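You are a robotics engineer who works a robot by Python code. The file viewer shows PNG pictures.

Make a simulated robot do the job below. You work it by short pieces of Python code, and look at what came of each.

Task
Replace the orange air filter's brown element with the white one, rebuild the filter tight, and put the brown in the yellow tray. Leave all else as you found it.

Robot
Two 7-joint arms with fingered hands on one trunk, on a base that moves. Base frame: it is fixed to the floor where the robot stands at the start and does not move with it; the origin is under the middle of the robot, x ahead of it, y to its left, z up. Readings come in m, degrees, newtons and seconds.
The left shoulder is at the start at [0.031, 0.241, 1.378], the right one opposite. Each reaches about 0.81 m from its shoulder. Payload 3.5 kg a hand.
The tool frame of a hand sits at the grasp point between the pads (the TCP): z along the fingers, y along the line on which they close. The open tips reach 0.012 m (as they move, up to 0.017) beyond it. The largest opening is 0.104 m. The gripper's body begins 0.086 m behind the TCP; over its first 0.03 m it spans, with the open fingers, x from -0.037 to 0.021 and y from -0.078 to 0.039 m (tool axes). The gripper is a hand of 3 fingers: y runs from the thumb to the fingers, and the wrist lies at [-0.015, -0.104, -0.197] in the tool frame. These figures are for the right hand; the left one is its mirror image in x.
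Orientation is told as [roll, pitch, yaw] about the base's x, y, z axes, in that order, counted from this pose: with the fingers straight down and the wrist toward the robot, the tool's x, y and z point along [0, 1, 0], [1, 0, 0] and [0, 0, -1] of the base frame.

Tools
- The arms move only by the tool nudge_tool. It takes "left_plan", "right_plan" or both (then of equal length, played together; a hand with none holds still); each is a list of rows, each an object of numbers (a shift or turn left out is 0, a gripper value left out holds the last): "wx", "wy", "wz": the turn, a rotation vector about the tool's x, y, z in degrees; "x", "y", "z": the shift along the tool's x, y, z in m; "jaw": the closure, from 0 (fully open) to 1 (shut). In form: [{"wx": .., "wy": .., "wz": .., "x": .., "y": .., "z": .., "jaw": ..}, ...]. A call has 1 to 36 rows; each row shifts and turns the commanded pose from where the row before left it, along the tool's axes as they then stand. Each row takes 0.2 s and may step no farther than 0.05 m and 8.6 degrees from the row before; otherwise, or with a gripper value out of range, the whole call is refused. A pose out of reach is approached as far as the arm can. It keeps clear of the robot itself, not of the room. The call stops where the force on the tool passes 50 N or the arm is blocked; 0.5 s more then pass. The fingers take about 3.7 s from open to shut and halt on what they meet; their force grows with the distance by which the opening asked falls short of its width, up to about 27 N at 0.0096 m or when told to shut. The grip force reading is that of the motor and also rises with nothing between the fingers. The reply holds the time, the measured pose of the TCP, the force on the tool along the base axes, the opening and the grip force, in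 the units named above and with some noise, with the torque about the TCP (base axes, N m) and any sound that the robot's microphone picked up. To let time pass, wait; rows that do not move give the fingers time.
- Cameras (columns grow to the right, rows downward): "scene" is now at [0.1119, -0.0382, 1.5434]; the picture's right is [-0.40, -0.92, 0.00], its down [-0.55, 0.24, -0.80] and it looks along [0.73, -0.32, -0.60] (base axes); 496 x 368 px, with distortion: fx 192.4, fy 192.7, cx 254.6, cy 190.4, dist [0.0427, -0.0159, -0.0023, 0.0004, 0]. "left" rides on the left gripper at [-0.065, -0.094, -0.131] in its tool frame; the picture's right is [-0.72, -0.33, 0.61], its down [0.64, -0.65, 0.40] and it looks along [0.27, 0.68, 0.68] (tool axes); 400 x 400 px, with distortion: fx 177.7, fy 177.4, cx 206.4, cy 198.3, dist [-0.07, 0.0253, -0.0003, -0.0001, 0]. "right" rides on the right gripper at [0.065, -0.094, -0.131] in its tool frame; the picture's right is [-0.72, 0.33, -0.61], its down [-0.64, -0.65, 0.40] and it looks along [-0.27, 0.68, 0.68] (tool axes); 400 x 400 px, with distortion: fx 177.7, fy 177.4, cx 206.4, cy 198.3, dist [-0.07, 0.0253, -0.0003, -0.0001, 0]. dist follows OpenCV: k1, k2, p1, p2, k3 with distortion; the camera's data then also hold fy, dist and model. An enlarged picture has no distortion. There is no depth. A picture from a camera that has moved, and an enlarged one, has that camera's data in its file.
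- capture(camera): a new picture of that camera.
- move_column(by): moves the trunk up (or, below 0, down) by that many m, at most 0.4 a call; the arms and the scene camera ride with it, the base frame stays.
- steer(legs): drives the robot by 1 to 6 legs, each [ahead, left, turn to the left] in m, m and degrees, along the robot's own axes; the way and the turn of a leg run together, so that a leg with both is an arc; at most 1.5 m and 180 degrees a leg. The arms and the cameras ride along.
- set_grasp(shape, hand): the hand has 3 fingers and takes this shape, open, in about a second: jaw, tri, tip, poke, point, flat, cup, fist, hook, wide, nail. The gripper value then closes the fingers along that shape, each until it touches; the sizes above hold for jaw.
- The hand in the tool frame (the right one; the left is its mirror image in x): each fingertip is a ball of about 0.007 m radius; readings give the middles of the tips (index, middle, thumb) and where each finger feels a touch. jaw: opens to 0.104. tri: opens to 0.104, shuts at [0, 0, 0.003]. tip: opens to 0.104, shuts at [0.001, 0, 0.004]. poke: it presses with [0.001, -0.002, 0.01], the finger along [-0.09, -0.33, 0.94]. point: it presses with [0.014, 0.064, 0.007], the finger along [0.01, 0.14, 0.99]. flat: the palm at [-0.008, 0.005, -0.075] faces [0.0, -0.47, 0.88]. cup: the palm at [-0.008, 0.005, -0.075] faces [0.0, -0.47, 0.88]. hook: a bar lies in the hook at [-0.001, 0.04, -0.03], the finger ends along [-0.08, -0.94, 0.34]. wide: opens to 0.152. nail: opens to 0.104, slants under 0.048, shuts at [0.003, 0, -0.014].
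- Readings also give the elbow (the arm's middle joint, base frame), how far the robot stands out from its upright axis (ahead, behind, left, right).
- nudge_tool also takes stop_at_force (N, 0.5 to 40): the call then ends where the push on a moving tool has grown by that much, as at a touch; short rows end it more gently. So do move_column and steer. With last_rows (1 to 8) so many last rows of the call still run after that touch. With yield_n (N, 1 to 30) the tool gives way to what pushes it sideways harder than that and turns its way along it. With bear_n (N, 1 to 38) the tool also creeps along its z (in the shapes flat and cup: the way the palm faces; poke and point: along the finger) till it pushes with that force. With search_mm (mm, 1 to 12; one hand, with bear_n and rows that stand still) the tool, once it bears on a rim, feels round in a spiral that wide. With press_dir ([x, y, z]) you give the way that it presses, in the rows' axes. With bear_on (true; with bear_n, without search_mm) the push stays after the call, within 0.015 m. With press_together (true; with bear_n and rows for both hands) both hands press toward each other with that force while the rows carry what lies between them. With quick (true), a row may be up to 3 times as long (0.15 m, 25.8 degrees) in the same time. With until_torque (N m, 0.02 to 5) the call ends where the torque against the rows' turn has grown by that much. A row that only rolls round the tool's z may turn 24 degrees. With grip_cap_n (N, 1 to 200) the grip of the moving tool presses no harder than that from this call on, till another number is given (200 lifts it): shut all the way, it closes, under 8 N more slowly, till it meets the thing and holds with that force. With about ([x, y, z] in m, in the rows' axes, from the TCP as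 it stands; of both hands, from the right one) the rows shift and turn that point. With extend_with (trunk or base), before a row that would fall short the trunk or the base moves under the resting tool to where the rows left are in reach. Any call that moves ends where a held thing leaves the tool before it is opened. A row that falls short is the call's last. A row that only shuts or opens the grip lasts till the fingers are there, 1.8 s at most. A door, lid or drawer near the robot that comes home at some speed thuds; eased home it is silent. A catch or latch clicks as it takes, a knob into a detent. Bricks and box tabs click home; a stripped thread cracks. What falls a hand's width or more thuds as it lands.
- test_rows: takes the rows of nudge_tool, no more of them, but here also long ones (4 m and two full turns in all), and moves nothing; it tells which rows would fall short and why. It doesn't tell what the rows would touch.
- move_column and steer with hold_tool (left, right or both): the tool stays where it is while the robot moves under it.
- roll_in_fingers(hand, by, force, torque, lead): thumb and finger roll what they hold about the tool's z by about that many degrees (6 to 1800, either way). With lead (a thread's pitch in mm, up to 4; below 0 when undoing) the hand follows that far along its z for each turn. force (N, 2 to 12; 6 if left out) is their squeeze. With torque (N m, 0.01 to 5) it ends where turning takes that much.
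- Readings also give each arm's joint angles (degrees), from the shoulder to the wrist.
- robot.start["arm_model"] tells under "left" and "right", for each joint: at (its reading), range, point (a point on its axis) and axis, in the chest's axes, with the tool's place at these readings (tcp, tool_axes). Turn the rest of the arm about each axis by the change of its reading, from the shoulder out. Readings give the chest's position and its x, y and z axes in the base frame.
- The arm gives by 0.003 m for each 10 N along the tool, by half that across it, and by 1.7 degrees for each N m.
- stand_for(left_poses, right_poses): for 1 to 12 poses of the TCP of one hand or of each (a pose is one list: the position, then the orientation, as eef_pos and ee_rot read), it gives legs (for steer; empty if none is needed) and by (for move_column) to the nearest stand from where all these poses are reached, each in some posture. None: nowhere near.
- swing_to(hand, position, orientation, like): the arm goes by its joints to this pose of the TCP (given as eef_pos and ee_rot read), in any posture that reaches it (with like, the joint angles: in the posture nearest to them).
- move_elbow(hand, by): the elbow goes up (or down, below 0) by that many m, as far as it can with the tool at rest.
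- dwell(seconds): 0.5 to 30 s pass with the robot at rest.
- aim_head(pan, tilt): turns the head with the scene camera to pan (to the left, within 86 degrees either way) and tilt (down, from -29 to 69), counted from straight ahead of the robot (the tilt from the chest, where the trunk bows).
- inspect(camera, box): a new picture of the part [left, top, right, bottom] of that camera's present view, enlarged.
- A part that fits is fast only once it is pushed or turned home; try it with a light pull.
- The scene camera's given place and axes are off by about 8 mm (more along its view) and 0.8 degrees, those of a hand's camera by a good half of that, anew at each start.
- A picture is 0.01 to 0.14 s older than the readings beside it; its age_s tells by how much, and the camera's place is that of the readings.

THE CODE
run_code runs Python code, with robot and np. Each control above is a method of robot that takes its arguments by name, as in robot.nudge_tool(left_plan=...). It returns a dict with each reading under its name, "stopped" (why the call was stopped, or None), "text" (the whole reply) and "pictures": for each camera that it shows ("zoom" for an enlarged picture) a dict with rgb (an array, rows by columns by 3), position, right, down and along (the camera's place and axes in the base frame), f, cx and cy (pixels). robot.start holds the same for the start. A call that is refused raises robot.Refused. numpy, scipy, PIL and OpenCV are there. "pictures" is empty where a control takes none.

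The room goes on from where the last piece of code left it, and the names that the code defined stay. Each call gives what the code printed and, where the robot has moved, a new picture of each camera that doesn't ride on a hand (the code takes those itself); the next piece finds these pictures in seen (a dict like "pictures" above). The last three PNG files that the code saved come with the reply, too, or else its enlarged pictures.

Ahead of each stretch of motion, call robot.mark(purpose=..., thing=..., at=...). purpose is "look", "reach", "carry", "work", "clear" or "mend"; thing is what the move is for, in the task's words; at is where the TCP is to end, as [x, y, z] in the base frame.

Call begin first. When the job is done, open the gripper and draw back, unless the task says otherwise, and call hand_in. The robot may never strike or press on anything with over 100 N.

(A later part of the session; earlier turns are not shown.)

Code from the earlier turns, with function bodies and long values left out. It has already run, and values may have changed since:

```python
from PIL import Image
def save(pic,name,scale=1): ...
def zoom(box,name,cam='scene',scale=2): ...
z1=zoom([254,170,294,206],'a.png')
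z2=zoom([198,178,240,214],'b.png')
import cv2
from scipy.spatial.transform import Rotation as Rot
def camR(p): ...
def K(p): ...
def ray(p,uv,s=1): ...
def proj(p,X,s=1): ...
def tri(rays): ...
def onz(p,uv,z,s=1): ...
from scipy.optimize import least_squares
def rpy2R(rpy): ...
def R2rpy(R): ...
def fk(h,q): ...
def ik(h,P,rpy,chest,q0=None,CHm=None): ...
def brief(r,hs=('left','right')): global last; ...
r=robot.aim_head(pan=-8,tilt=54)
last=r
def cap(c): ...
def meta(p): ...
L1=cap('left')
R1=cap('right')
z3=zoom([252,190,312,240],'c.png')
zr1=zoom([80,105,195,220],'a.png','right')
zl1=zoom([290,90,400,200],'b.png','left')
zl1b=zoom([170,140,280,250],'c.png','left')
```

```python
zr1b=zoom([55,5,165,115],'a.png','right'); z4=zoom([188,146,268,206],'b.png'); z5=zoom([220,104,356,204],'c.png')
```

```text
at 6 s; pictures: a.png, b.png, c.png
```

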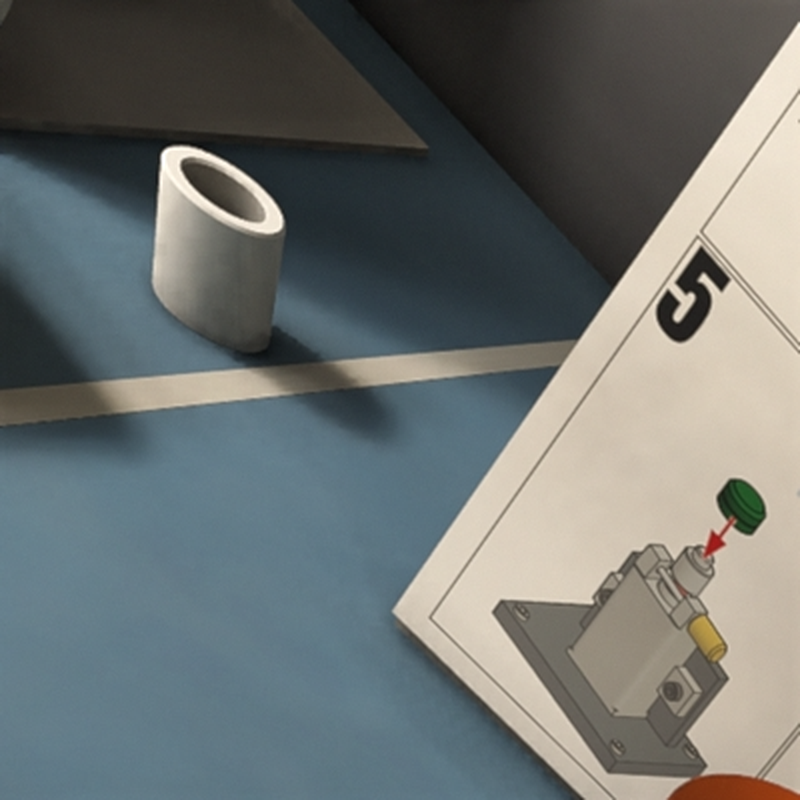

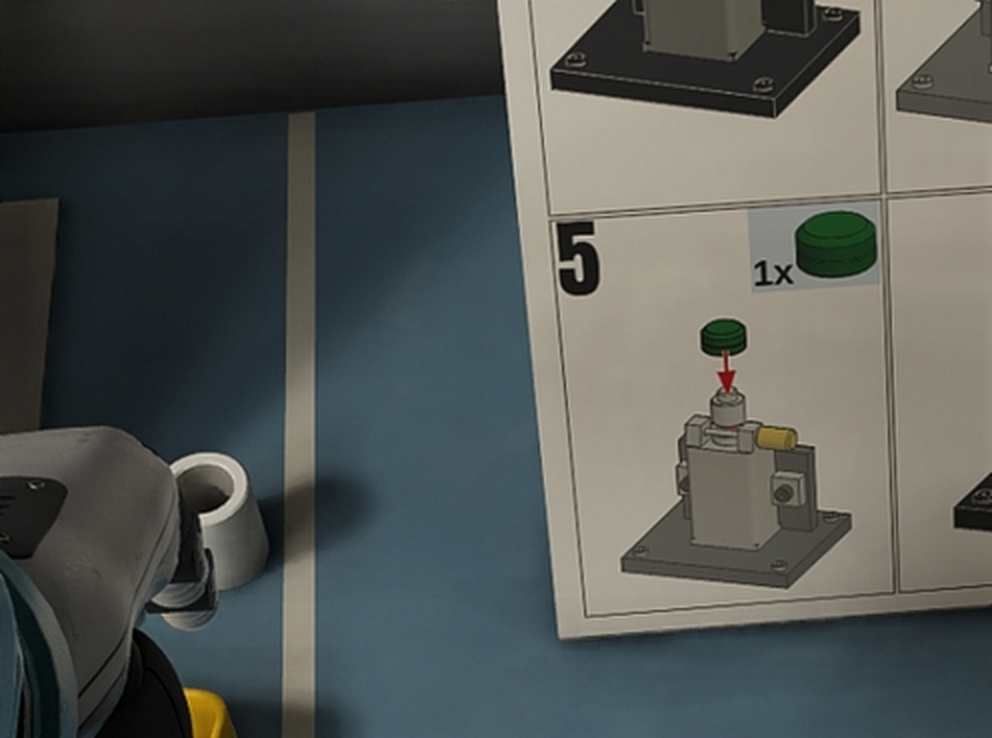

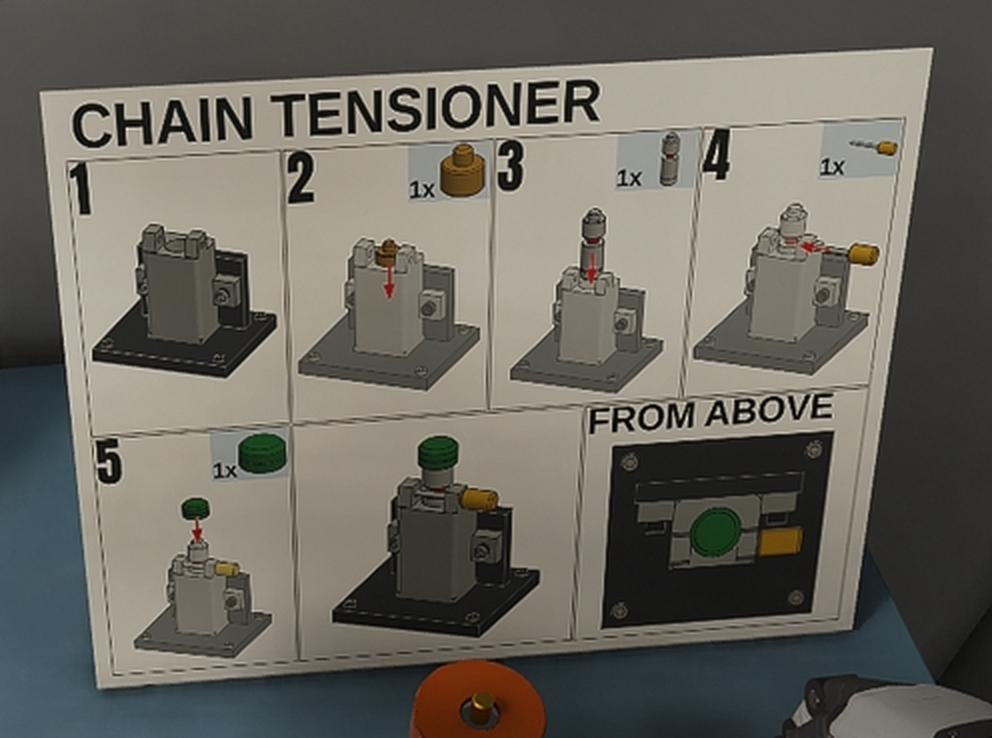

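```python
zr1c=zoom([240,70,350,180],'a.png','right'); zl1c=zoom([150,10,290,150],'b.png','left'); zr1d=zoom([140,170,290,320],'c.png','right')
```

```text
at 6 s; pictures: a.png, b.png, c.png
```

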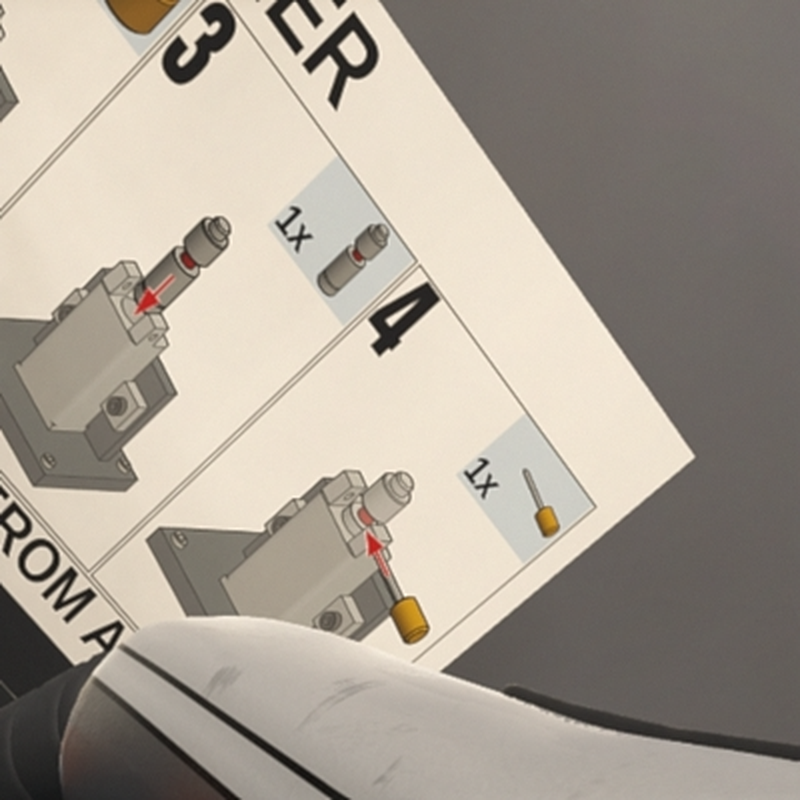

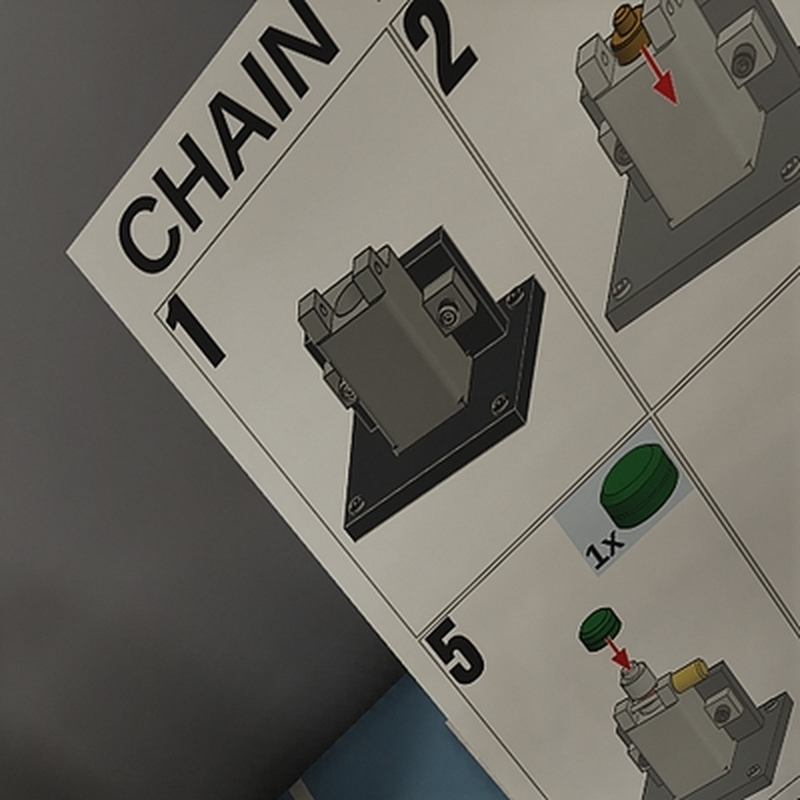

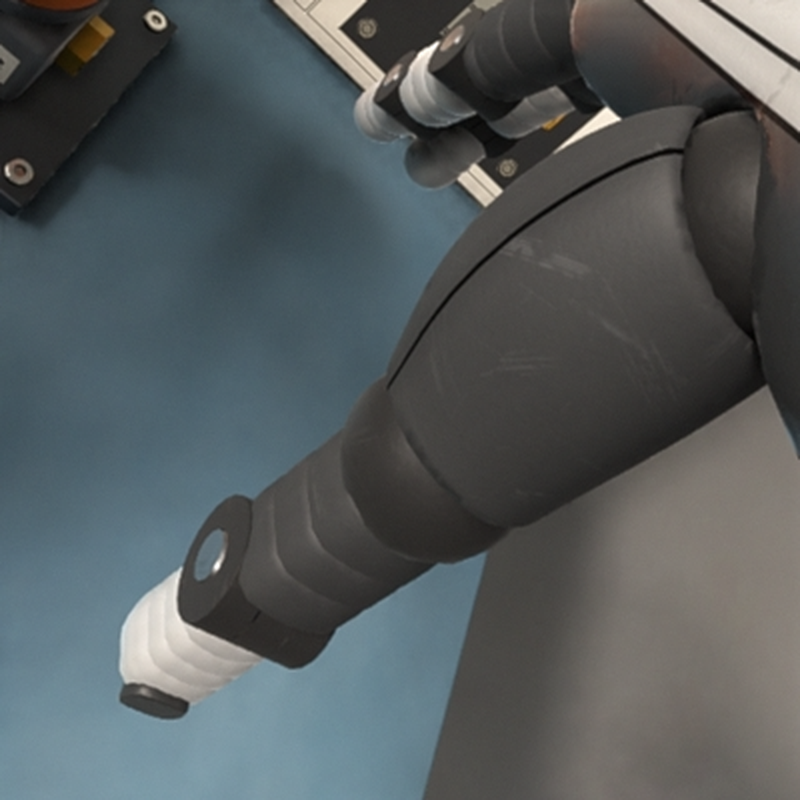

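```python
OBS=[]  # (cam, view, pic, name, uv)
def add(cam,view,pic,**kw):
    for n,uv in kw.items(): OBS.append((cam,view,pic,n,uv))
add('scene','S0',z1,sBL=(271,441),sFL=(407,622),sFR=(694,547),nip=(510,125),hole=(507,156))
add('scene','S0',z2,wtop=(539,159))
add('scene','S1',z3,sBL=(266,287),sFL=(329,623),sFR=(711,579),nip=(552,141),hole=(546,167))
add('scene','S1',z4,wtop=(207,482),cBLi=(586,617),c5=(550,217),tapeB=(302,113),afB=(59,199),c25=(884,195))
add('scene','S1',z5,cTL=(40,92),cTR=(933,48),cTLi=(66,160),cTRi=(905,118),c34=(702,128))
add('right','R1',zr1,sFL=(132,429),sFR=(443,679),sBR=(620,483),sBL=(375,264),nip=(620,137),hole=(598,171))
add('right','R1',zr1b,wtop=(223,190),cBLi=(429,617),c5=(701,233),afB=(428,149))
add('right','R1',zr1c,cTR=(695,457),cTRi=(597,507),c34=(418,263))
add('left','L1',zl1,sBL=(351,446),sFL=(749,676))
add('left','L1',zl1b,wtop=(287,338),cBLi=(677,219),tapeB=(226,56),afB=(108,229))
add('left','L1',zl1c,cTL=(66,252),cTLi=(154,312),c5=(418,639),c25=(651,413))
CAMS=['scene','left','right']
CAL={c:np.zeros(6) for c in CAMS}; LM={}; VW={}
TOOLOBS=[]  # (cam,pic,X base,uv,sigma_m)
def bundle(extra=None,verbose=True):
    names=sorted({o[3] for o in OBS}); views=sorted({o[1] for o in OBS})
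    names=[n for n in names if len({o[1] for o in OBS if o[3]==n})>1 or n in ('sBR',)]
    obs=[o for o in OBS if o[3] in names]
    pre=[]
    for cam,view,pic,n,uv in obs:
        o,v=ray(pic,uv,2); Rm=camR(pic); pre.append((CAMS.index(cam),views.index(view),names.index(n),o,Rm,Rm.T@v))
    X0=[]
    for n in names:
        rs=[ray(o[2],o[4],2) for o in obs if o[3]==n]
        X0.append(LM[n] if n in LM else (tri(rs)[0] if len(rs)>1 else rs[0][0]+rs[0][1]*0.35))
    x0=np.r_[np.concatenate([CAL[c] for c in CAMS]),np.zeros(6*len(views)),np.ravel(X0)]
    nv=len(views)
    ci,vi,ni=[np.array([p[k] for p in pre]) for k in range(3)]
    O=np.array([p[3] for p in pre]);RM=np.array([p[4] for p in pre]);VC=np.array([p[5] for p in pre])
    sv=np.array([[0.004]*3+[0.006]*3 if v=='S0' else [0.0004]*3+[0.0012]*3 for v in views])
    sc=np.array([[.005,.005,.008]+[0.009]*3,[.003,.003,.0045]+[0.005]*3,[.003,.003,.0045]+[0.005]*3])
    def f(x):
        C=x[:18].reshape(3,6);V=x[18:18+6*nv].reshape(nv,6);X=x[18+6*nv:].reshape(-1,3)
        D=C[ci]+V[vi]
        Xc=np.einsum('nji,nj->ni',RM,X[ni]-O)-D[:,:3]
        vc=Rot.from_rotvec(D[:,3:]).apply(VC)
        e=np.cross(Xc/np.linalg.norm(Xc,axis=1)[:,None],vc)/0.0009
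        L=dict(zip(names,X)); ex=[]
        s=[L[k] for k in('sFL','sFR','sBR','sBL')]; cen=np.mean(s,0)
        ex+=[(p[2]-cen[2])/0.0002 for p in s]
        d=(s[0]-cen)[:2]
        for k in (1,2,3):
            d=np.array([-d[1],d[0]]); ex+=list(((s[k]-cen)[:2]-d)/0.0002)
        for k in ('nip','hole','stud','nuttop'):
            if k in L: ex+=list((L[k]-cen)[:2]/0.0004)
        ex.append((L['cTL'][2]-L['cTR'][2])/0.0005); ex.append((L['cTLi'][2]-L['cTRi'][2])/0.0005)
        for cam,pic,Xb,uv,sg in TOOLOBS:
            o,v=ray(pic,uv,2);Rm=camR(pic);Dd=C[CAMS.index(cam)]
            ex+=list(np.cross(Rm.T@(Xb-o)-Dd[:3],Rot.from_rotvec(Dd[3:]).apply(Rm.T@v))/sg)
        if extra: ex+=list(extra(L))
        return np.r_[e.ravel(),(C/sc).ravel(),(V/sv).ravel(),ex]
    s=least_squares(f,x0,x_scale=0.001)
    x=s.x; cov=np.linalg.inv(s.jac.T@s.jac); sd=np.sqrt(np.diag(cov))
    for i,c in enumerate(CAMS): CAL[c]=x[6*i:6*i+6]
    for i,n in enumerate(names): LM[n]=x[18+6*nv+3*i:][:3]
    if verbose:
        print('cost',2*s.cost,'n',len(obs)*2)
        for i,c in enumerate(CAMS): print(c,CAL[c],sd[6*i:6*i+6])
        for i,n in enumerate(names): print(n,LM[n],sd[18+6*nv+3*i:][:3])
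        e=np.linalg.norm(s.fun[:3*len(obs)].reshape(-1,3),axis=1)
        print([(o[1],o[3],round(float(k),1)) for o,k in zip(obs,e) if k>2])
def fix(p,cam):
    q=dict(p);Rm=camR(p);D=CAL[cam];q['position']=p['position']+Rm@D[:3];Rn=Rm@Rot.from_rotvec(D[3:]).as_matrix()
    q['right'],q['down'],q['along']=Rn.T; return q
bundle()
```

```text
cost 20.90641826170667 n 90
scene [-0.0027 -0.0022  0.0117  0.0065  0.0079 -0.0007] [0.0026 0.0029 0.0041 0.0037 0.0034 0.0034]
left [ 0.      0.0008 -0.0025 -0.0033  0.0021 -0.0013] [0.0023 0.0021 0.003  0.0036 0.0032 0.0034]
right [ 0.0011  0.0007 -0.001  -0.0022  0.0002 -0.0008] [0.0022 0.0024 0.0029 0.0035 0.0026 0.0027]
afB [ 1.2736 -0.1908  0.8182] [0.0068 0.0037 0.0048]
c25 [ 1.1075 -0.4723  0.9436] [0.0049 0.0025 0.0037]
c34 [ 1.1628 -0.6786  1.0578] [0.0054 0.0036 0.003 ]
c5 [ 1.1141 -0.3718  0.943 ] [0.0047 0.0024 0.0034]
cBLi [ 1.0475 -0.3679  0.8283] [0.0042 0.0024 0.0042]
cTL [ 1.195  -0.3669  1.085 ] [0.0055 0.0026 0.0029]
cTLi [ 1.1801 -0.3754  1.0584] [0.0054 0.0025 0.0029]
cTR [ 1.171  -0.7887  1.0849] [0.0056 0.0045 0.0029]
cTRi [ 1.1558 -0.7787  1.0584] [0.0054 0.0044 0.0029]
hole [ 0.9203 -0.5227  0.9481] [0.0033 0.0024 0.0033]
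nip [ 0.9203 -0.5227  0.9582] [0.0033 0.0024 0.0032]
sBL [ 0.968  -0.4776  0.8305] [0.0035 0.0023 0.004 ]
sBR [ 0.9655 -0.5703  0.8304] [0.0036 0.0026 0.004 ]
sFL [ 0.8753 -0.4751  0.8305] [0.003  0.0022 0.004 ]
sFR [ 0.8728 -0.5678  0.8304] [0.003  0.0025 0.004 ]
tapeB [ 1.3072 -0.2818  0.8175] [0.0086 0.0032 0.006 ]
wtop [ 1.0988 -0.251   0.8528] [0.0046 0.0029 0.004 ]
[('S1', 'wtop', 2.7)]
at 6 s; pictures: none, as the robot has not moved
```

```python
def overlay(p,cam,name,circles=(),pts=(),balls=(),s=2):
    q=fix(p,cam); im=np.array(Image.fromarray(p['rgb'].astype(np.uint8)).resize((p['rgb'].shape[1]*s,p['rgb'].shape[0]*s),Image.LANCZOS))
    cols=[(0,255,0),(0,255,255),(255,0,255),(255,255,0),(255,255,255),(255,0,0)]
    a=np.linspace(0,2*np.pi,73)
    for i,(c,r) in enumerate(circles):
        uv=proj(q,np.array(c)+r*np.c_[np.cos(a),np.sin(a),0*a],s)
        for u in uv: cv2.circle(im,tuple(np.round(u*16).astype(int).tolist()),14,cols[i%6],-1,cv2.LINE_AA,4)
    for X in pts:
        u=proj(q,X,s)[0]; cv2.drawMarker(im,tuple(np.round(u).astype(int).tolist()),(255,0,0),cv2.MARKER_CROSS,12,1)
    for X,r in balls:
        v=X-q['position'];v/=np.linalg.norm(v);e1=np.cross(v,[0,0,1.]);e1/=np.linalg.norm(e1);e2=np.cross(v,e1)
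        for u in proj(q,X+r*(np.outer(np.cos(a),e1)+np.outer(np.sin(a),e2))[::2],s): cv2.circle(im,tuple(np.round(u*16).astype(int).tolist()),14,(0,255,0),-1,cv2.LINE_AA,4)
    Image.fromarray(im).save(name)
def tips(r,h): return np.array(r[h+'_eef_pos'])+np.array(r[h+'_fingertips'])@rpy2R(r[h+'_ee_rot']).T
F=LM['hole'][:2].copy()
cs=[([*F,0.948],0.0275),([*F,0.928],0.0275),([*F,0.876],0.0275),([*F,0.870],0.0275),([*F,0.958],0.004)]
overlay(zr1,'right','a.png',cs); overlay(z3,'scene','b.png',cs)
overlay(zr1d,'right','c.png',balls=[(t,0.007) for t in tips(last,'right')])
```

```text
at 6 s; pictures: a.png, b.png, c.png
```

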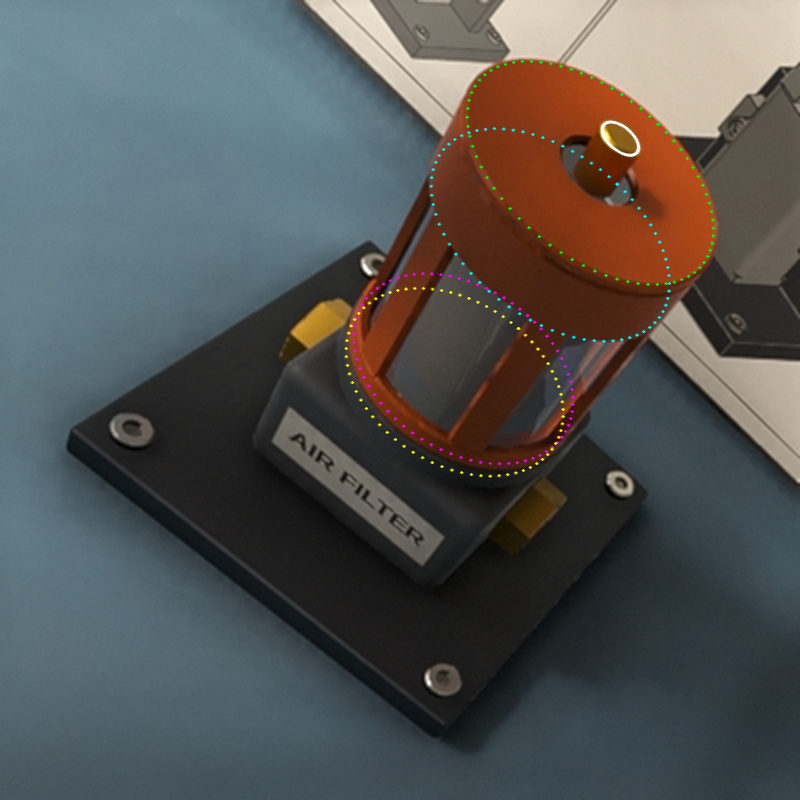

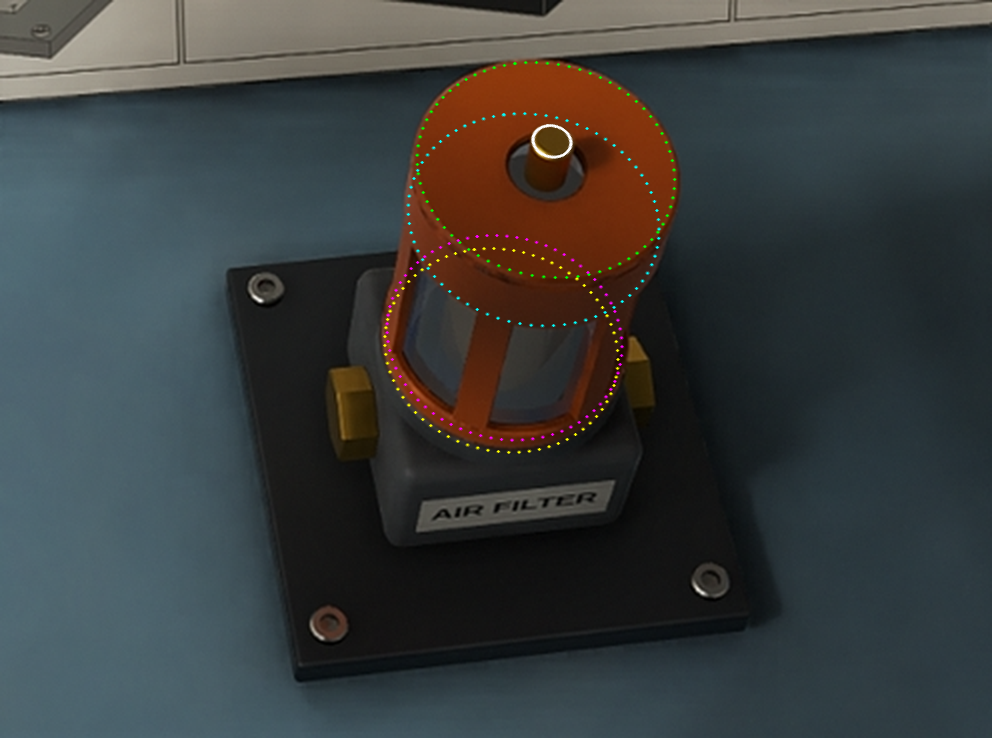

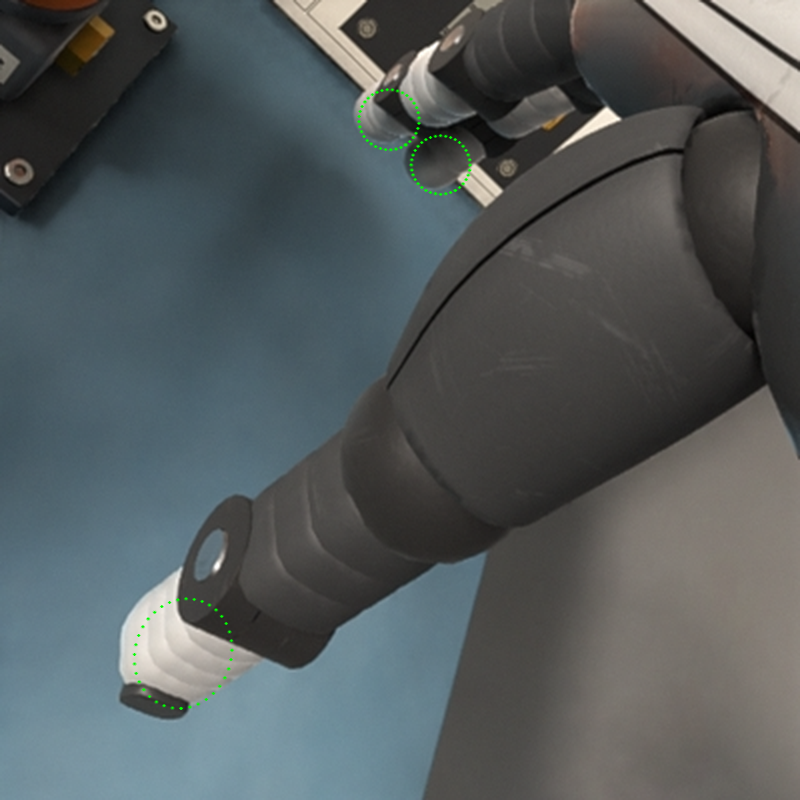

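```python
from scipy.interpolate import PchipInterpolator
tp=tips(last,'right')
for X,uv in zip(tp,[(385,112),(436,157),(171,654)]): TOOLOBS.append(('right',zr1d,X,uv,0.001))
bundle(verbose=False); print(LM['hole'],CAL['right'])
def pose(h,r=None):
    r=r or last; return np.array(r[h+'_eef_pos'],float),np.array(r[h+'_ee_rot'],float)
def path(h,wps,step=0.04,dstep=7.5,n=None,jaw=None,jspan=(0,1),ease=True,start=None):
    p0,r0=start or pose(h)
    W=[np.r_[p0,r0]]+[np.array(w,float) if len(w)==6 else np.r_[w[:3],0,0,w[3]] for w in wps]; W=np.array(W)
    cost=lambda D: np.maximum(np.linalg.norm(D[:,:3],axis=1)/step,np.linalg.norm(D[:,3:],axis=1)/dstep)+1e-6
    u=np.r_[0,np.cumsum(cost(np.diff(W,axis=0)))]
    sp=PchipInterpolator(u,W); uu=np.linspace(0,u[-1],600); D=sp(uu); s=np.r_[0,np.cumsum(cost(np.diff(D,axis=0)))]
    if n is None: n=max(1,int(np.ceil(s[-1]+(1.6 if ease and s[-1]>1 else 0))))
    w=np.ones(n)
    if ease and n>=3:
        w[0]=0.5;w[-1]=0.3
        if n>=5: w[-2]=0.7
    Q=sp(np.interp(np.cumsum(w)/w.sum()*s[-1],s,uu))
    rows=[];P=p0;Rm=rpy2R(r0)
    for i,q in enumerate(Q):
        Rn=rpy2R(q[3:]); d=Rm.T@(q[:3]-P); wv=np.degrees(Rot.from_matrix(Rm.T@Rn).as_rotvec())
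        row=dict(zip(('x','y','z','wx','wy','wz'),[float(k) for k in np.r_[d,wv]]))
        if jaw is not None and (i+1)/n>=jspan[0]: row['jaw']=float(jaw)
        rows.append(row);P=q[:3];Rm=Rn
    return rows
def go(h,wps,kw={},**a):
    r=robot.nudge_tool(**{h+'_plan':path(h,wps,**a)},**kw); brief(r,[h]); return r
def nud(h,rows,**kw):
    r=robot.nudge_tool(**{h+'_plan':rows},**kw); brief(r,[h]); return r
def J(op): return float(np.clip(1-op/0.104,0,1))
F=LM['hole'][:2].copy()
robot.mark(purpose='reach',thing="air filter's orange guard",at=[F[0],F[1],0.94])
r=go('right',[[0.85,-0.585,0.995,-12],[F[0],F[1],0.985,-30]],jaw=J(0.082))
print(r['text']); print(r['pictures'].keys())
R2=cap('right'); save(R2,'a.png',2); zr2=zoom([110,170,270,330],'b.png','right')
```

```text
[ 0.9222 -0.5248  0.9459] [ 0.0021  0.0021  0.0012 -0.0024  0.0004 -0.0008]
t 7.6 stopped: None
  right pos [0.9214, -0.5252, 0.9853] rot [-0.6, 0.1, -30.2] F [-0.6, 0.7, 0.2] T [0.0, 0.03, 0.02] open 0.0825 grip 0.1
clock: 7.6
left_eef_pos: [0.8853, -0.273, 1.004]
left_ee_rot: [0.0, 0.0, -0.5]
left_force: [1.1, -0.1, 0.3]
left_ft_torque: [-0.02, 0.0, -0.02]
left_opening: 0.1036
left_grip_force: 0.0
left_shape: jaw
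left_fingertips: [[-0.0068, 0.0587, 0.003], [0.0113, 0.0588, 0.0034], [-0.0001, -0.0589, 0.0025]]
left_joint angles: [8.9, -4.4, -26.6, 125.9, -17.0, -98.8, 18.7]
left_elbow: [0.5808, -0.1544, 1.0345]
right_eef_pos: [0.9214, -0.5252, 0.9853]
right_ee_rot: [-0.6, 0.1, -30.2]
right_force: [-0.6, 0.7, 0.2]
right_ft_torque: [0.0, 0.03, 0.02]
right_opening: 0.0825
right_grip_force: 0.1
right_shape: jaw
right_fingertips: [[0.0068, 0.0479, 0.0039], [-0.0109, 0.0476, 0.0039], [0.0004, -0.0479, 0.0035]]
right_joint angles: [17.1, 3.6, -27.7, 115.7, -21.9, -104.9, 47.7]
right_elbow: [0.6177, -0.6117, 1.0419]
right joints allow a turn about the tool's z of: [30.0, -260.0]
trunk travel left (down, up): [-0.423, 0.331]
robot x, y, heading: [0.4818, -0.3622, -0.9]
stands out: [0.502, 0.24, 0.297, 0.312]
chest position: [0.5043, -0.3623, 1.3285]
chest axes: [[0.9987, -0.0085, -0.0505], [0.0085, 1.0, 0.0001], [0.0504, -0.0005, 0.9987]]
head pan, tilt: [-8.0, 54.0]
dict_keys([])
at 8 s; pictures: scene, a.png, b.png
```

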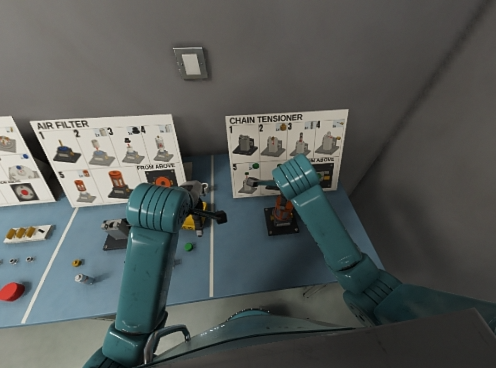

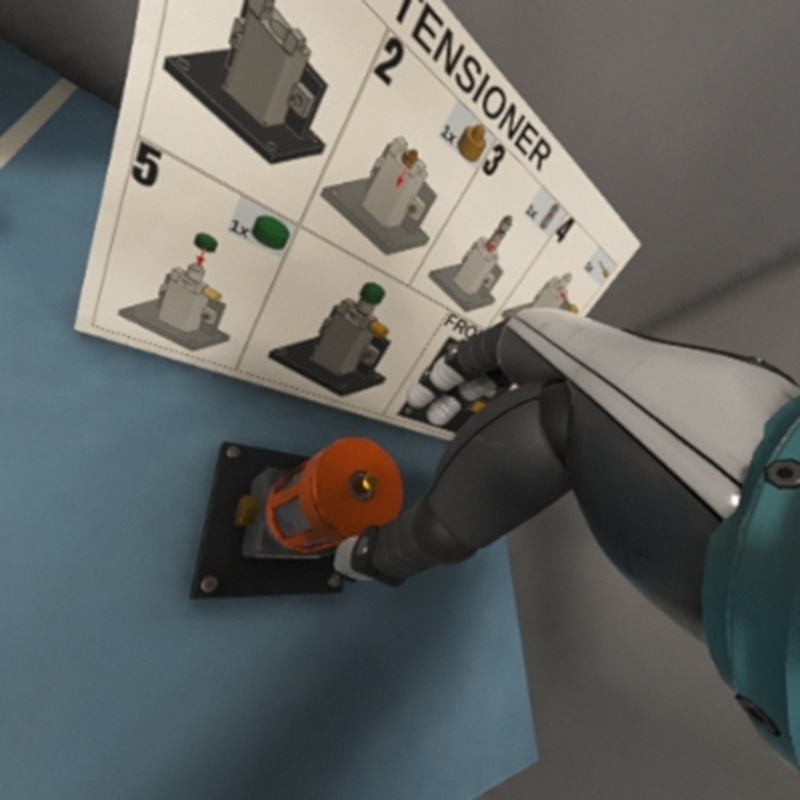

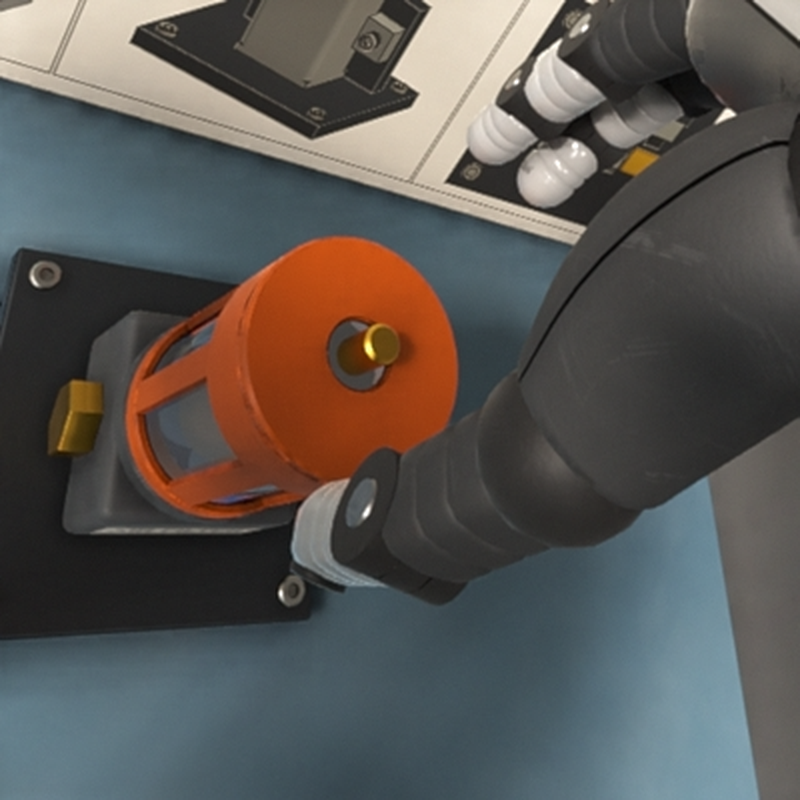

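```python
zr2b=zoom([25,55,165,195],'a.png','right'); zr2c=zoom([215,50,335,170],'b.png','right'); zr2d=zoom([85,205,205,325],'c.png','right')
```

```text
at 8 s; pictures: a.png, b.png, c.png
```

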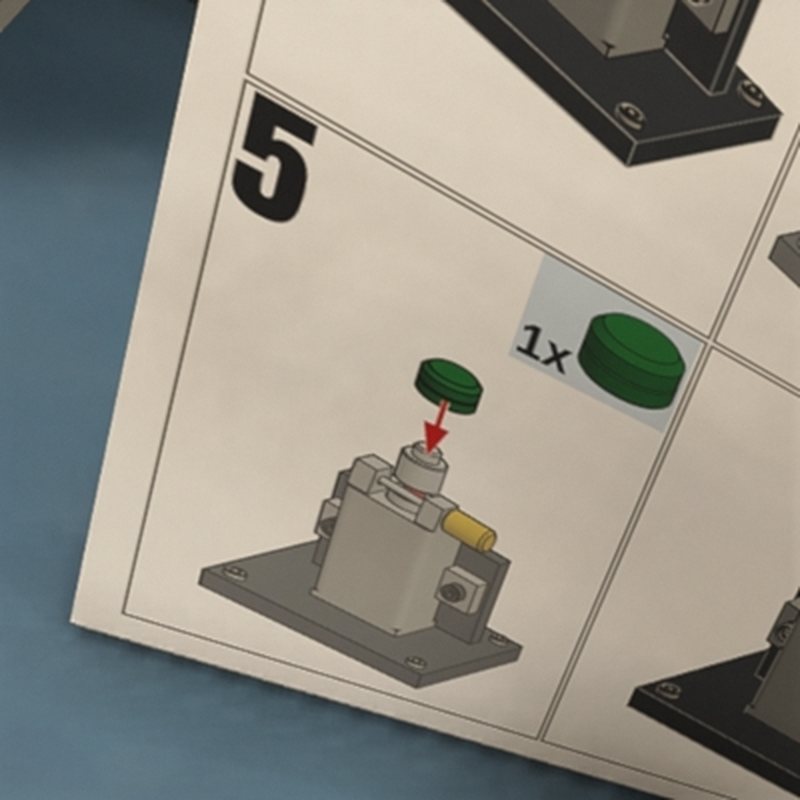

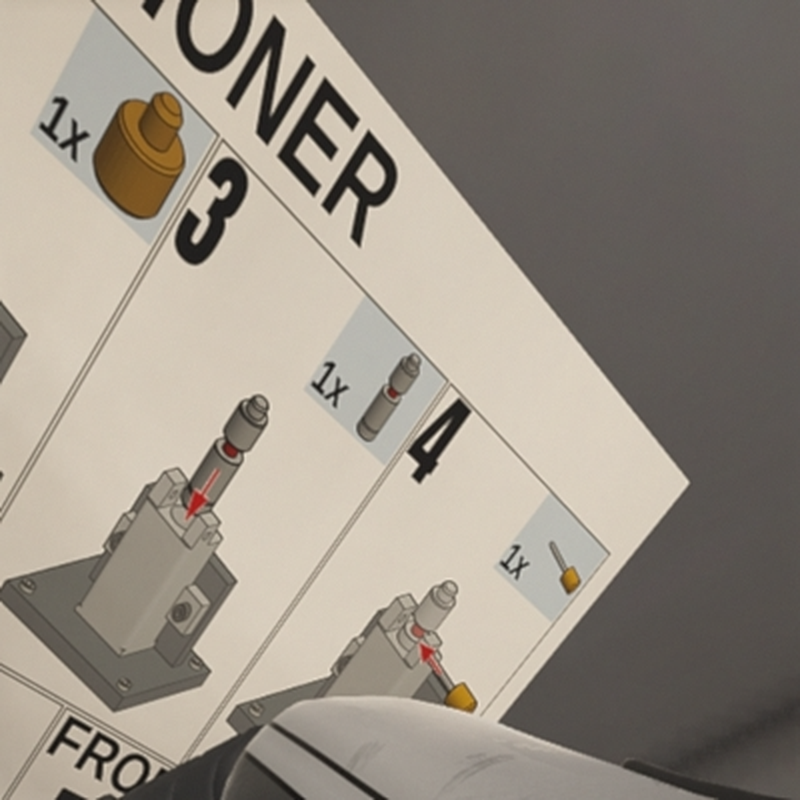

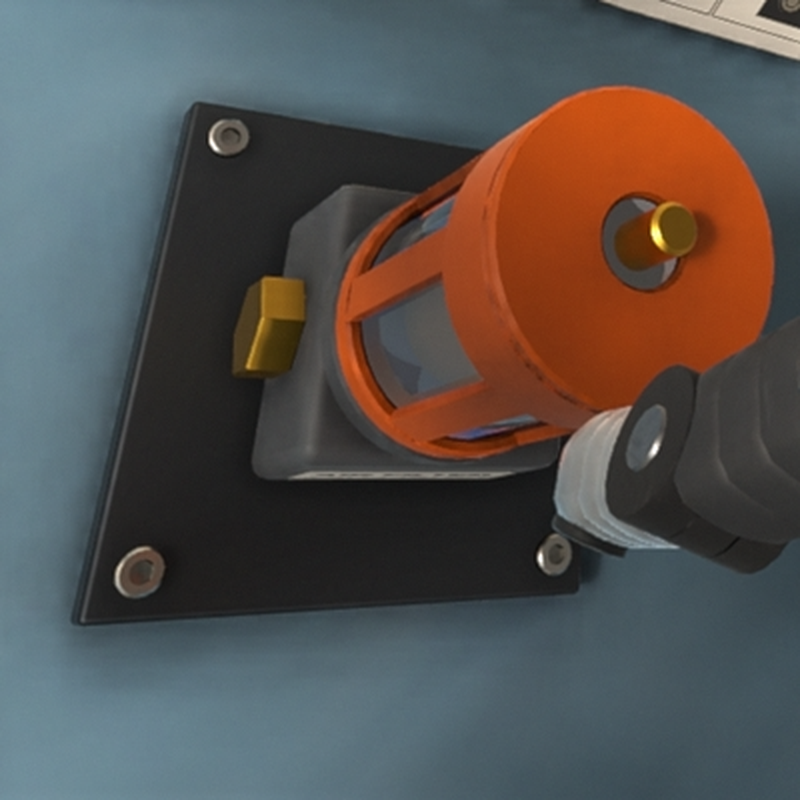

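```python
add('right','R2',zr2b,cBLi=(123,612),c5=(246,77),c25=(711,343))
add('right','R2',zr2c,cTR=(690,483),cTRi=(609,553),c34=(449,383))
add('right','R2',zr2d,sBL=(230,136),sFL=(141,571),sFR=(555,553),nip=(675,229),hole=(644,242))
tp=tips(last,'right')
for X,uv in zip(tp[:2],[(494,137),(544,180)]): TOOLOBS.append(('right',zr2,X,uv,0.001))
bundle()
```

```text
cost 66.64157256898855 n 112
scene [-0.0007 -0.0028  0.0154  0.0037  0.008  -0.0021] [0.002  0.0023 0.0027 0.0033 0.003  0.0026]
left [ 0.0025 -0.0001 -0.003  -0.0048  0.0028 -0.0018] [0.0016 0.0014 0.0014 0.0032 0.0029 0.0029]
right [ 0.0036  0.0006 -0.001  -0.0026 -0.003  -0.0053] [0.0006 0.0007 0.0015 0.0023 0.002  0.0021]
afB [ 1.2669 -0.1945  0.8198] [0.0037 0.0024 0.0025]
c25 [ 1.1047 -0.474   0.9434] [0.0022 0.0011 0.0017]
c34 [ 1.1581 -0.6775  1.0575] [0.0016 0.0012 0.0012]
c5 [ 1.1099 -0.3738  0.9435] [0.0017 0.0012 0.0014]
cBLi [ 1.0443 -0.3701  0.8296] [0.0014 0.0012 0.0016]
cTL [ 1.1902 -0.3688  1.0842] [0.0024 0.0014 0.0013]
cTLi [ 1.1757 -0.3772  1.0578] [0.0023 0.0014 0.0013]
cTR [ 1.167  -0.7865  1.0843] [0.0018 0.0015 0.0013]
cTRi [ 1.1529 -0.7772  1.0578] [0.0017 0.0015 0.0013]
hole [ 0.9186 -0.5237  0.9491] [0.0008 0.0008 0.0011]
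nip [ 0.9185 -0.5237  0.9591] [0.0008 0.0008 0.0011]
sBL [ 0.9657 -0.479   0.8319] [0.0009 0.0009 0.0012]
sBR [ 0.9633 -0.5711  0.8318] [0.0009 0.0008 0.0012]
sFL [ 0.8737 -0.4766  0.8318] [0.0009 0.0009 0.0012]
sFR [ 0.8713 -0.5686  0.8318] [0.0008 0.0008 0.0012]
tapeB [ 1.2997 -0.2847  0.8197] [0.0061 0.002  0.0043]
wtop [ 1.0945 -0.2541  0.8542] [0.002  0.0017 0.0018]
[('S1', 'wtop', 2.9)]
at 8 s; pictures: none, as the robot has not moved
```

```python
F=np.array([0.9192,-0.5238])
def toolxy(yaw,dx,dy): return (rpy2R([0,0,yaw])@[dx,dy,0])[:2]
def show(r,h):
    print('\n'.join(l for l in r['text'].split('\n') if not l.startswith(('left_' if h=='right' else 'right_','trunk t','robot x','stands','chest','head','clock',h+'_eef',h+'_ee_rot',h+'_force',h+'_ft',h+'_opening',h+'_grip_force',h+'_shape',h+'_elbow'))))
P=F+toolxy(-30,0.001,0)
r=go('right',[[P[0],P[1],0.942,-30]],step=0.025)
r=nud('right',[{'jaw':1.0}],grip_cap_n=15); show(r,'right')
zr3=zoom([130,150,290,310],'a.png','right'); zoom([290,30,400,170],'b.png','left')
```

```text
t 8.8 stopped: None
  right pos [0.9197, -0.521, 0.9419] rot [0.5, -0.1, -29.6] F [0.7, 0.2, -0.7] T [-0.04, 0.02, 0.0] open 0.0829 grip 0.0
t 10.9 stopped: None
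  right pos [0.9197, -0.5212, 0.9414] rot [0.5, -0.1, -29.6] F [1.2, 0.3, 0.6] T [0.04, 0.0, -0.02] open 0.0487 grip 15.0
right_mean force: [0.38, -0.36, -0.02]
right_fingertips: [[0.0059, 0.0304, 0.0042], [-0.0106, 0.0301, 0.0038], [0.0001, -0.0342, 0.0029]]
right_touch: [[0.0053, 0.0258, 0.0041], [-0.0102, 0.0262, 0.0046], [0.0007, -0.0292, 0.0035]]
right_joint angles: [14.2, 7.6, -30.9, 111.5, -19.4, -97.2, 55.0]
right joints allow a turn about the tool's z of: [40.0, -250.0]
at 11 s; pictures: scene, a.png, b.png
```

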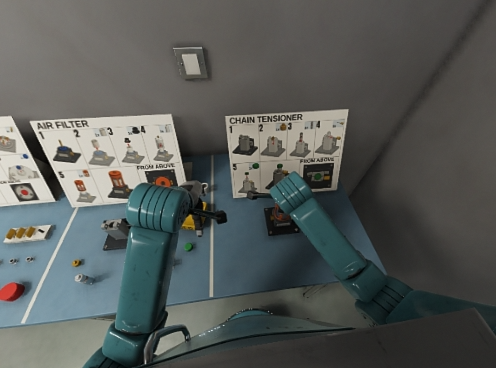

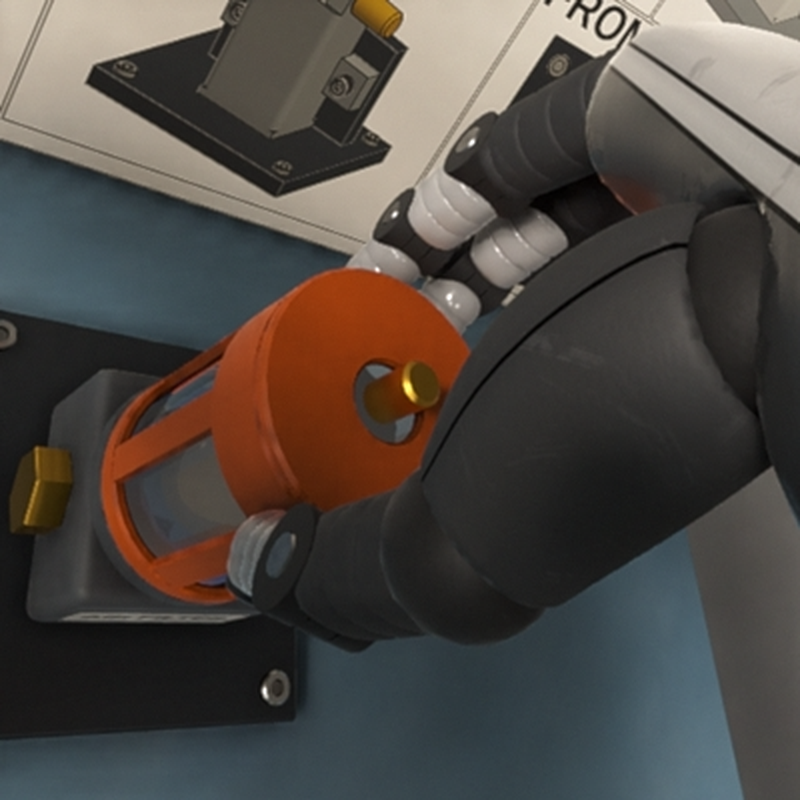

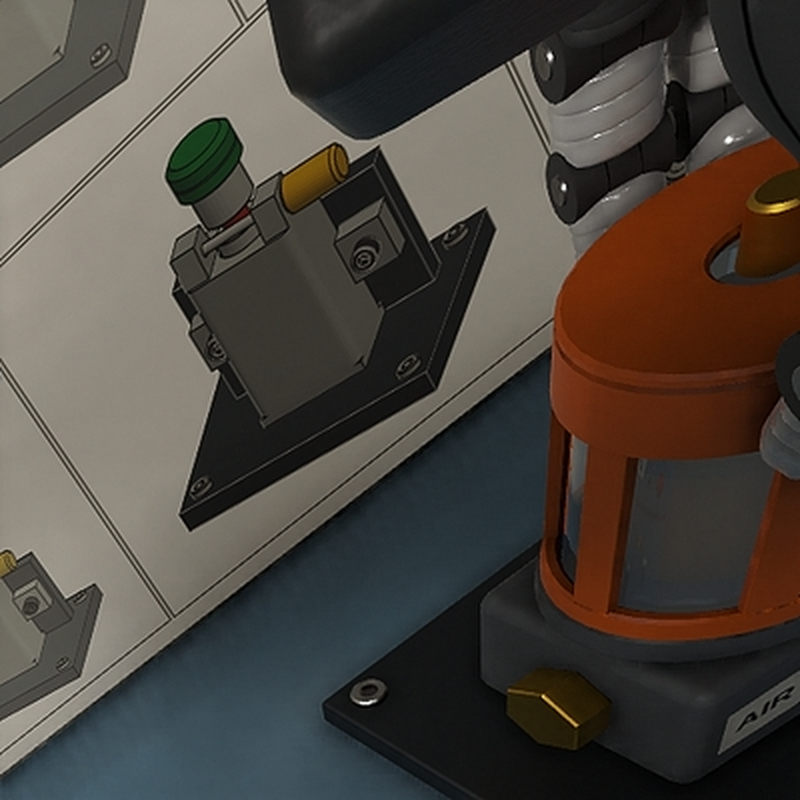

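```python
add('right','R3',zr3,nip=(421,383),sFR=(276,687),hole=(390,401))
bundle(verbose=False); print(LM['hole'],CAL['right'])
def intool(X,h,r=None):
    p,e=pose(h,r); return rpy2R(e).T@(np.array(X)-p)
print(intool(onz(fix(zr3,'right'),(390,401),LM['hole'][2],2),'right'))
GRIP_G=last
robot.mark(purpose='work',thing="air filter's orange guard",at=[0.9197,-0.5212,0.947])
r=nud('right',[{'z':-0.001}]*5,stop_at_force=4); show(r,'right')
zoom([290,60,400,170],'b.png','left')
```

```text
[ 0.9185 -0.5239  0.9493] [ 0.0035  0.0006 -0.001  -0.003  -0.0028 -0.0047]
[-0.0032  0.0007 -0.0079]
t 12.2 stopped: None
  right pos [0.9189, -0.5218, 0.9469] rot [0.6, -0.1, -29.6] F [1.1, -0.3, -0.1] T [-0.01, 0.01, -0.02] open 0.0479 grip 14.9
right_fingertips: [[0.0059, 0.0304, 0.0042], [-0.0123, 0.0308, 0.0038], [0.0001, -0.0342, 0.0029]]
right_touch: [[0.005, 0.0256, 0.0043], [-0.0102, 0.0256, 0.0038], [-0.0004, -0.0288, 0.0031]]
right_joint angles: [14.5, 7.5, -30.7, 112.2, -19.4, -98.1, 54.6]
right joints allow a turn about the tool's z of: [40.0, -250.0]
at 12 s; pictures: scene, b.png
```

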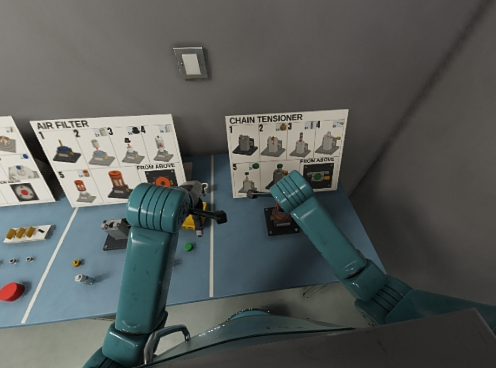

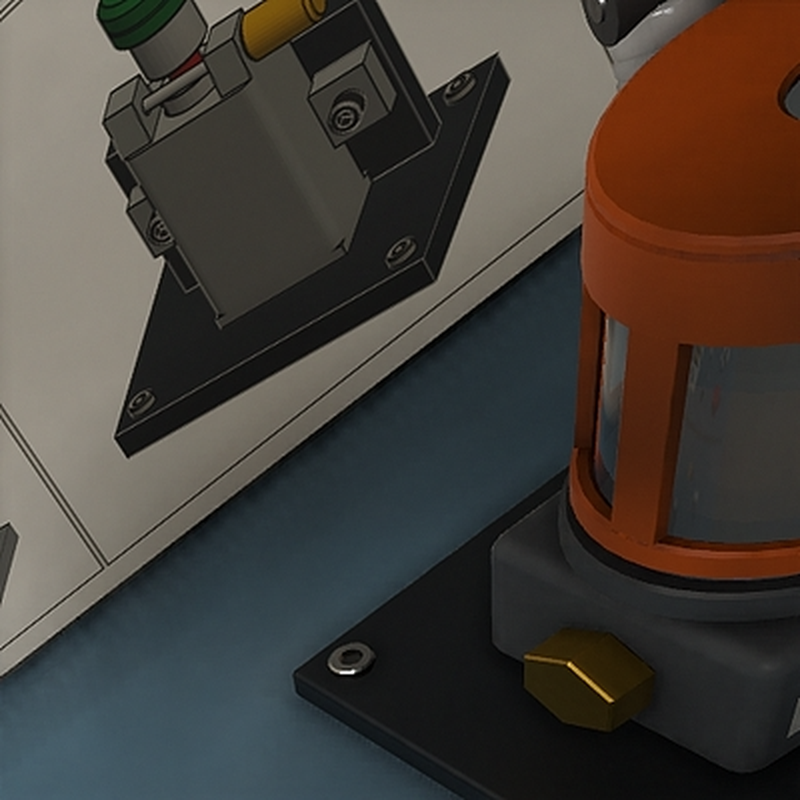

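```python
zt=0.82
print(onz(fix(R2,'right'),(537,758),zt,2),onz(fix(R2,'right'),(506,545),zt,2))
robot.mark(purpose='carry',thing="air filter's orange guard",at=[0.90,-0.725,0.89])
r=go('right',[[0.9195,-0.5216,1.012,-29.6]],step=0.006,ease=False,kw=dict(stop_at_force=7))
if not r['stopped']:
    r=go('right',[[0.9195,-0.5216,1.045,-29.6]],step=0.02)
show(r,'right')
zl2=zoom([270,50,400,180],'a.png','left'); zr4=zoom([100,170,260,330],'b.png','right'); z6=zoom([252,180,322,240],'c.png')
```

```text
[ 0.6913 -0.8008  0.82  ] [ 0.8953 -0.8074  0.82  ]
t 15.4 stopped: None
  right pos [0.9202, -0.5191, 1.0119] rot [-0.1, 0.1, -29.7] F [0.2, -0.1, -0.4] T [-0.04, 0.0, 0.03] open 0.0483 grip 14.8
t 16.7 stopped: None
  right pos [0.9184, -0.5218, 1.0439] rot [-0.1, 0.2, -29.7] F [0.2, -0.2, 0.2] T [-0.01, -0.05, -0.01] open 0.0478 grip 15.1
right_fingertips: [[0.006, 0.0299, 0.0045], [-0.0106, 0.0308, 0.0038], [-0.0001, -0.0339, 0.0026]]
right_touch: [[0.0053, 0.0255, 0.0048], [-0.0097, 0.0257, 0.0047], [-0.0013, -0.0293, 0.0024]]
right_joint angles: [22.9, 1.1, -26.4, 121.5, -22.3, -115.3, 41.8]
right joints allow a turn about the tool's z of: [0.0, -260.0]
at 17 s; pictures: scene, a.png, b.png, c.png
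```

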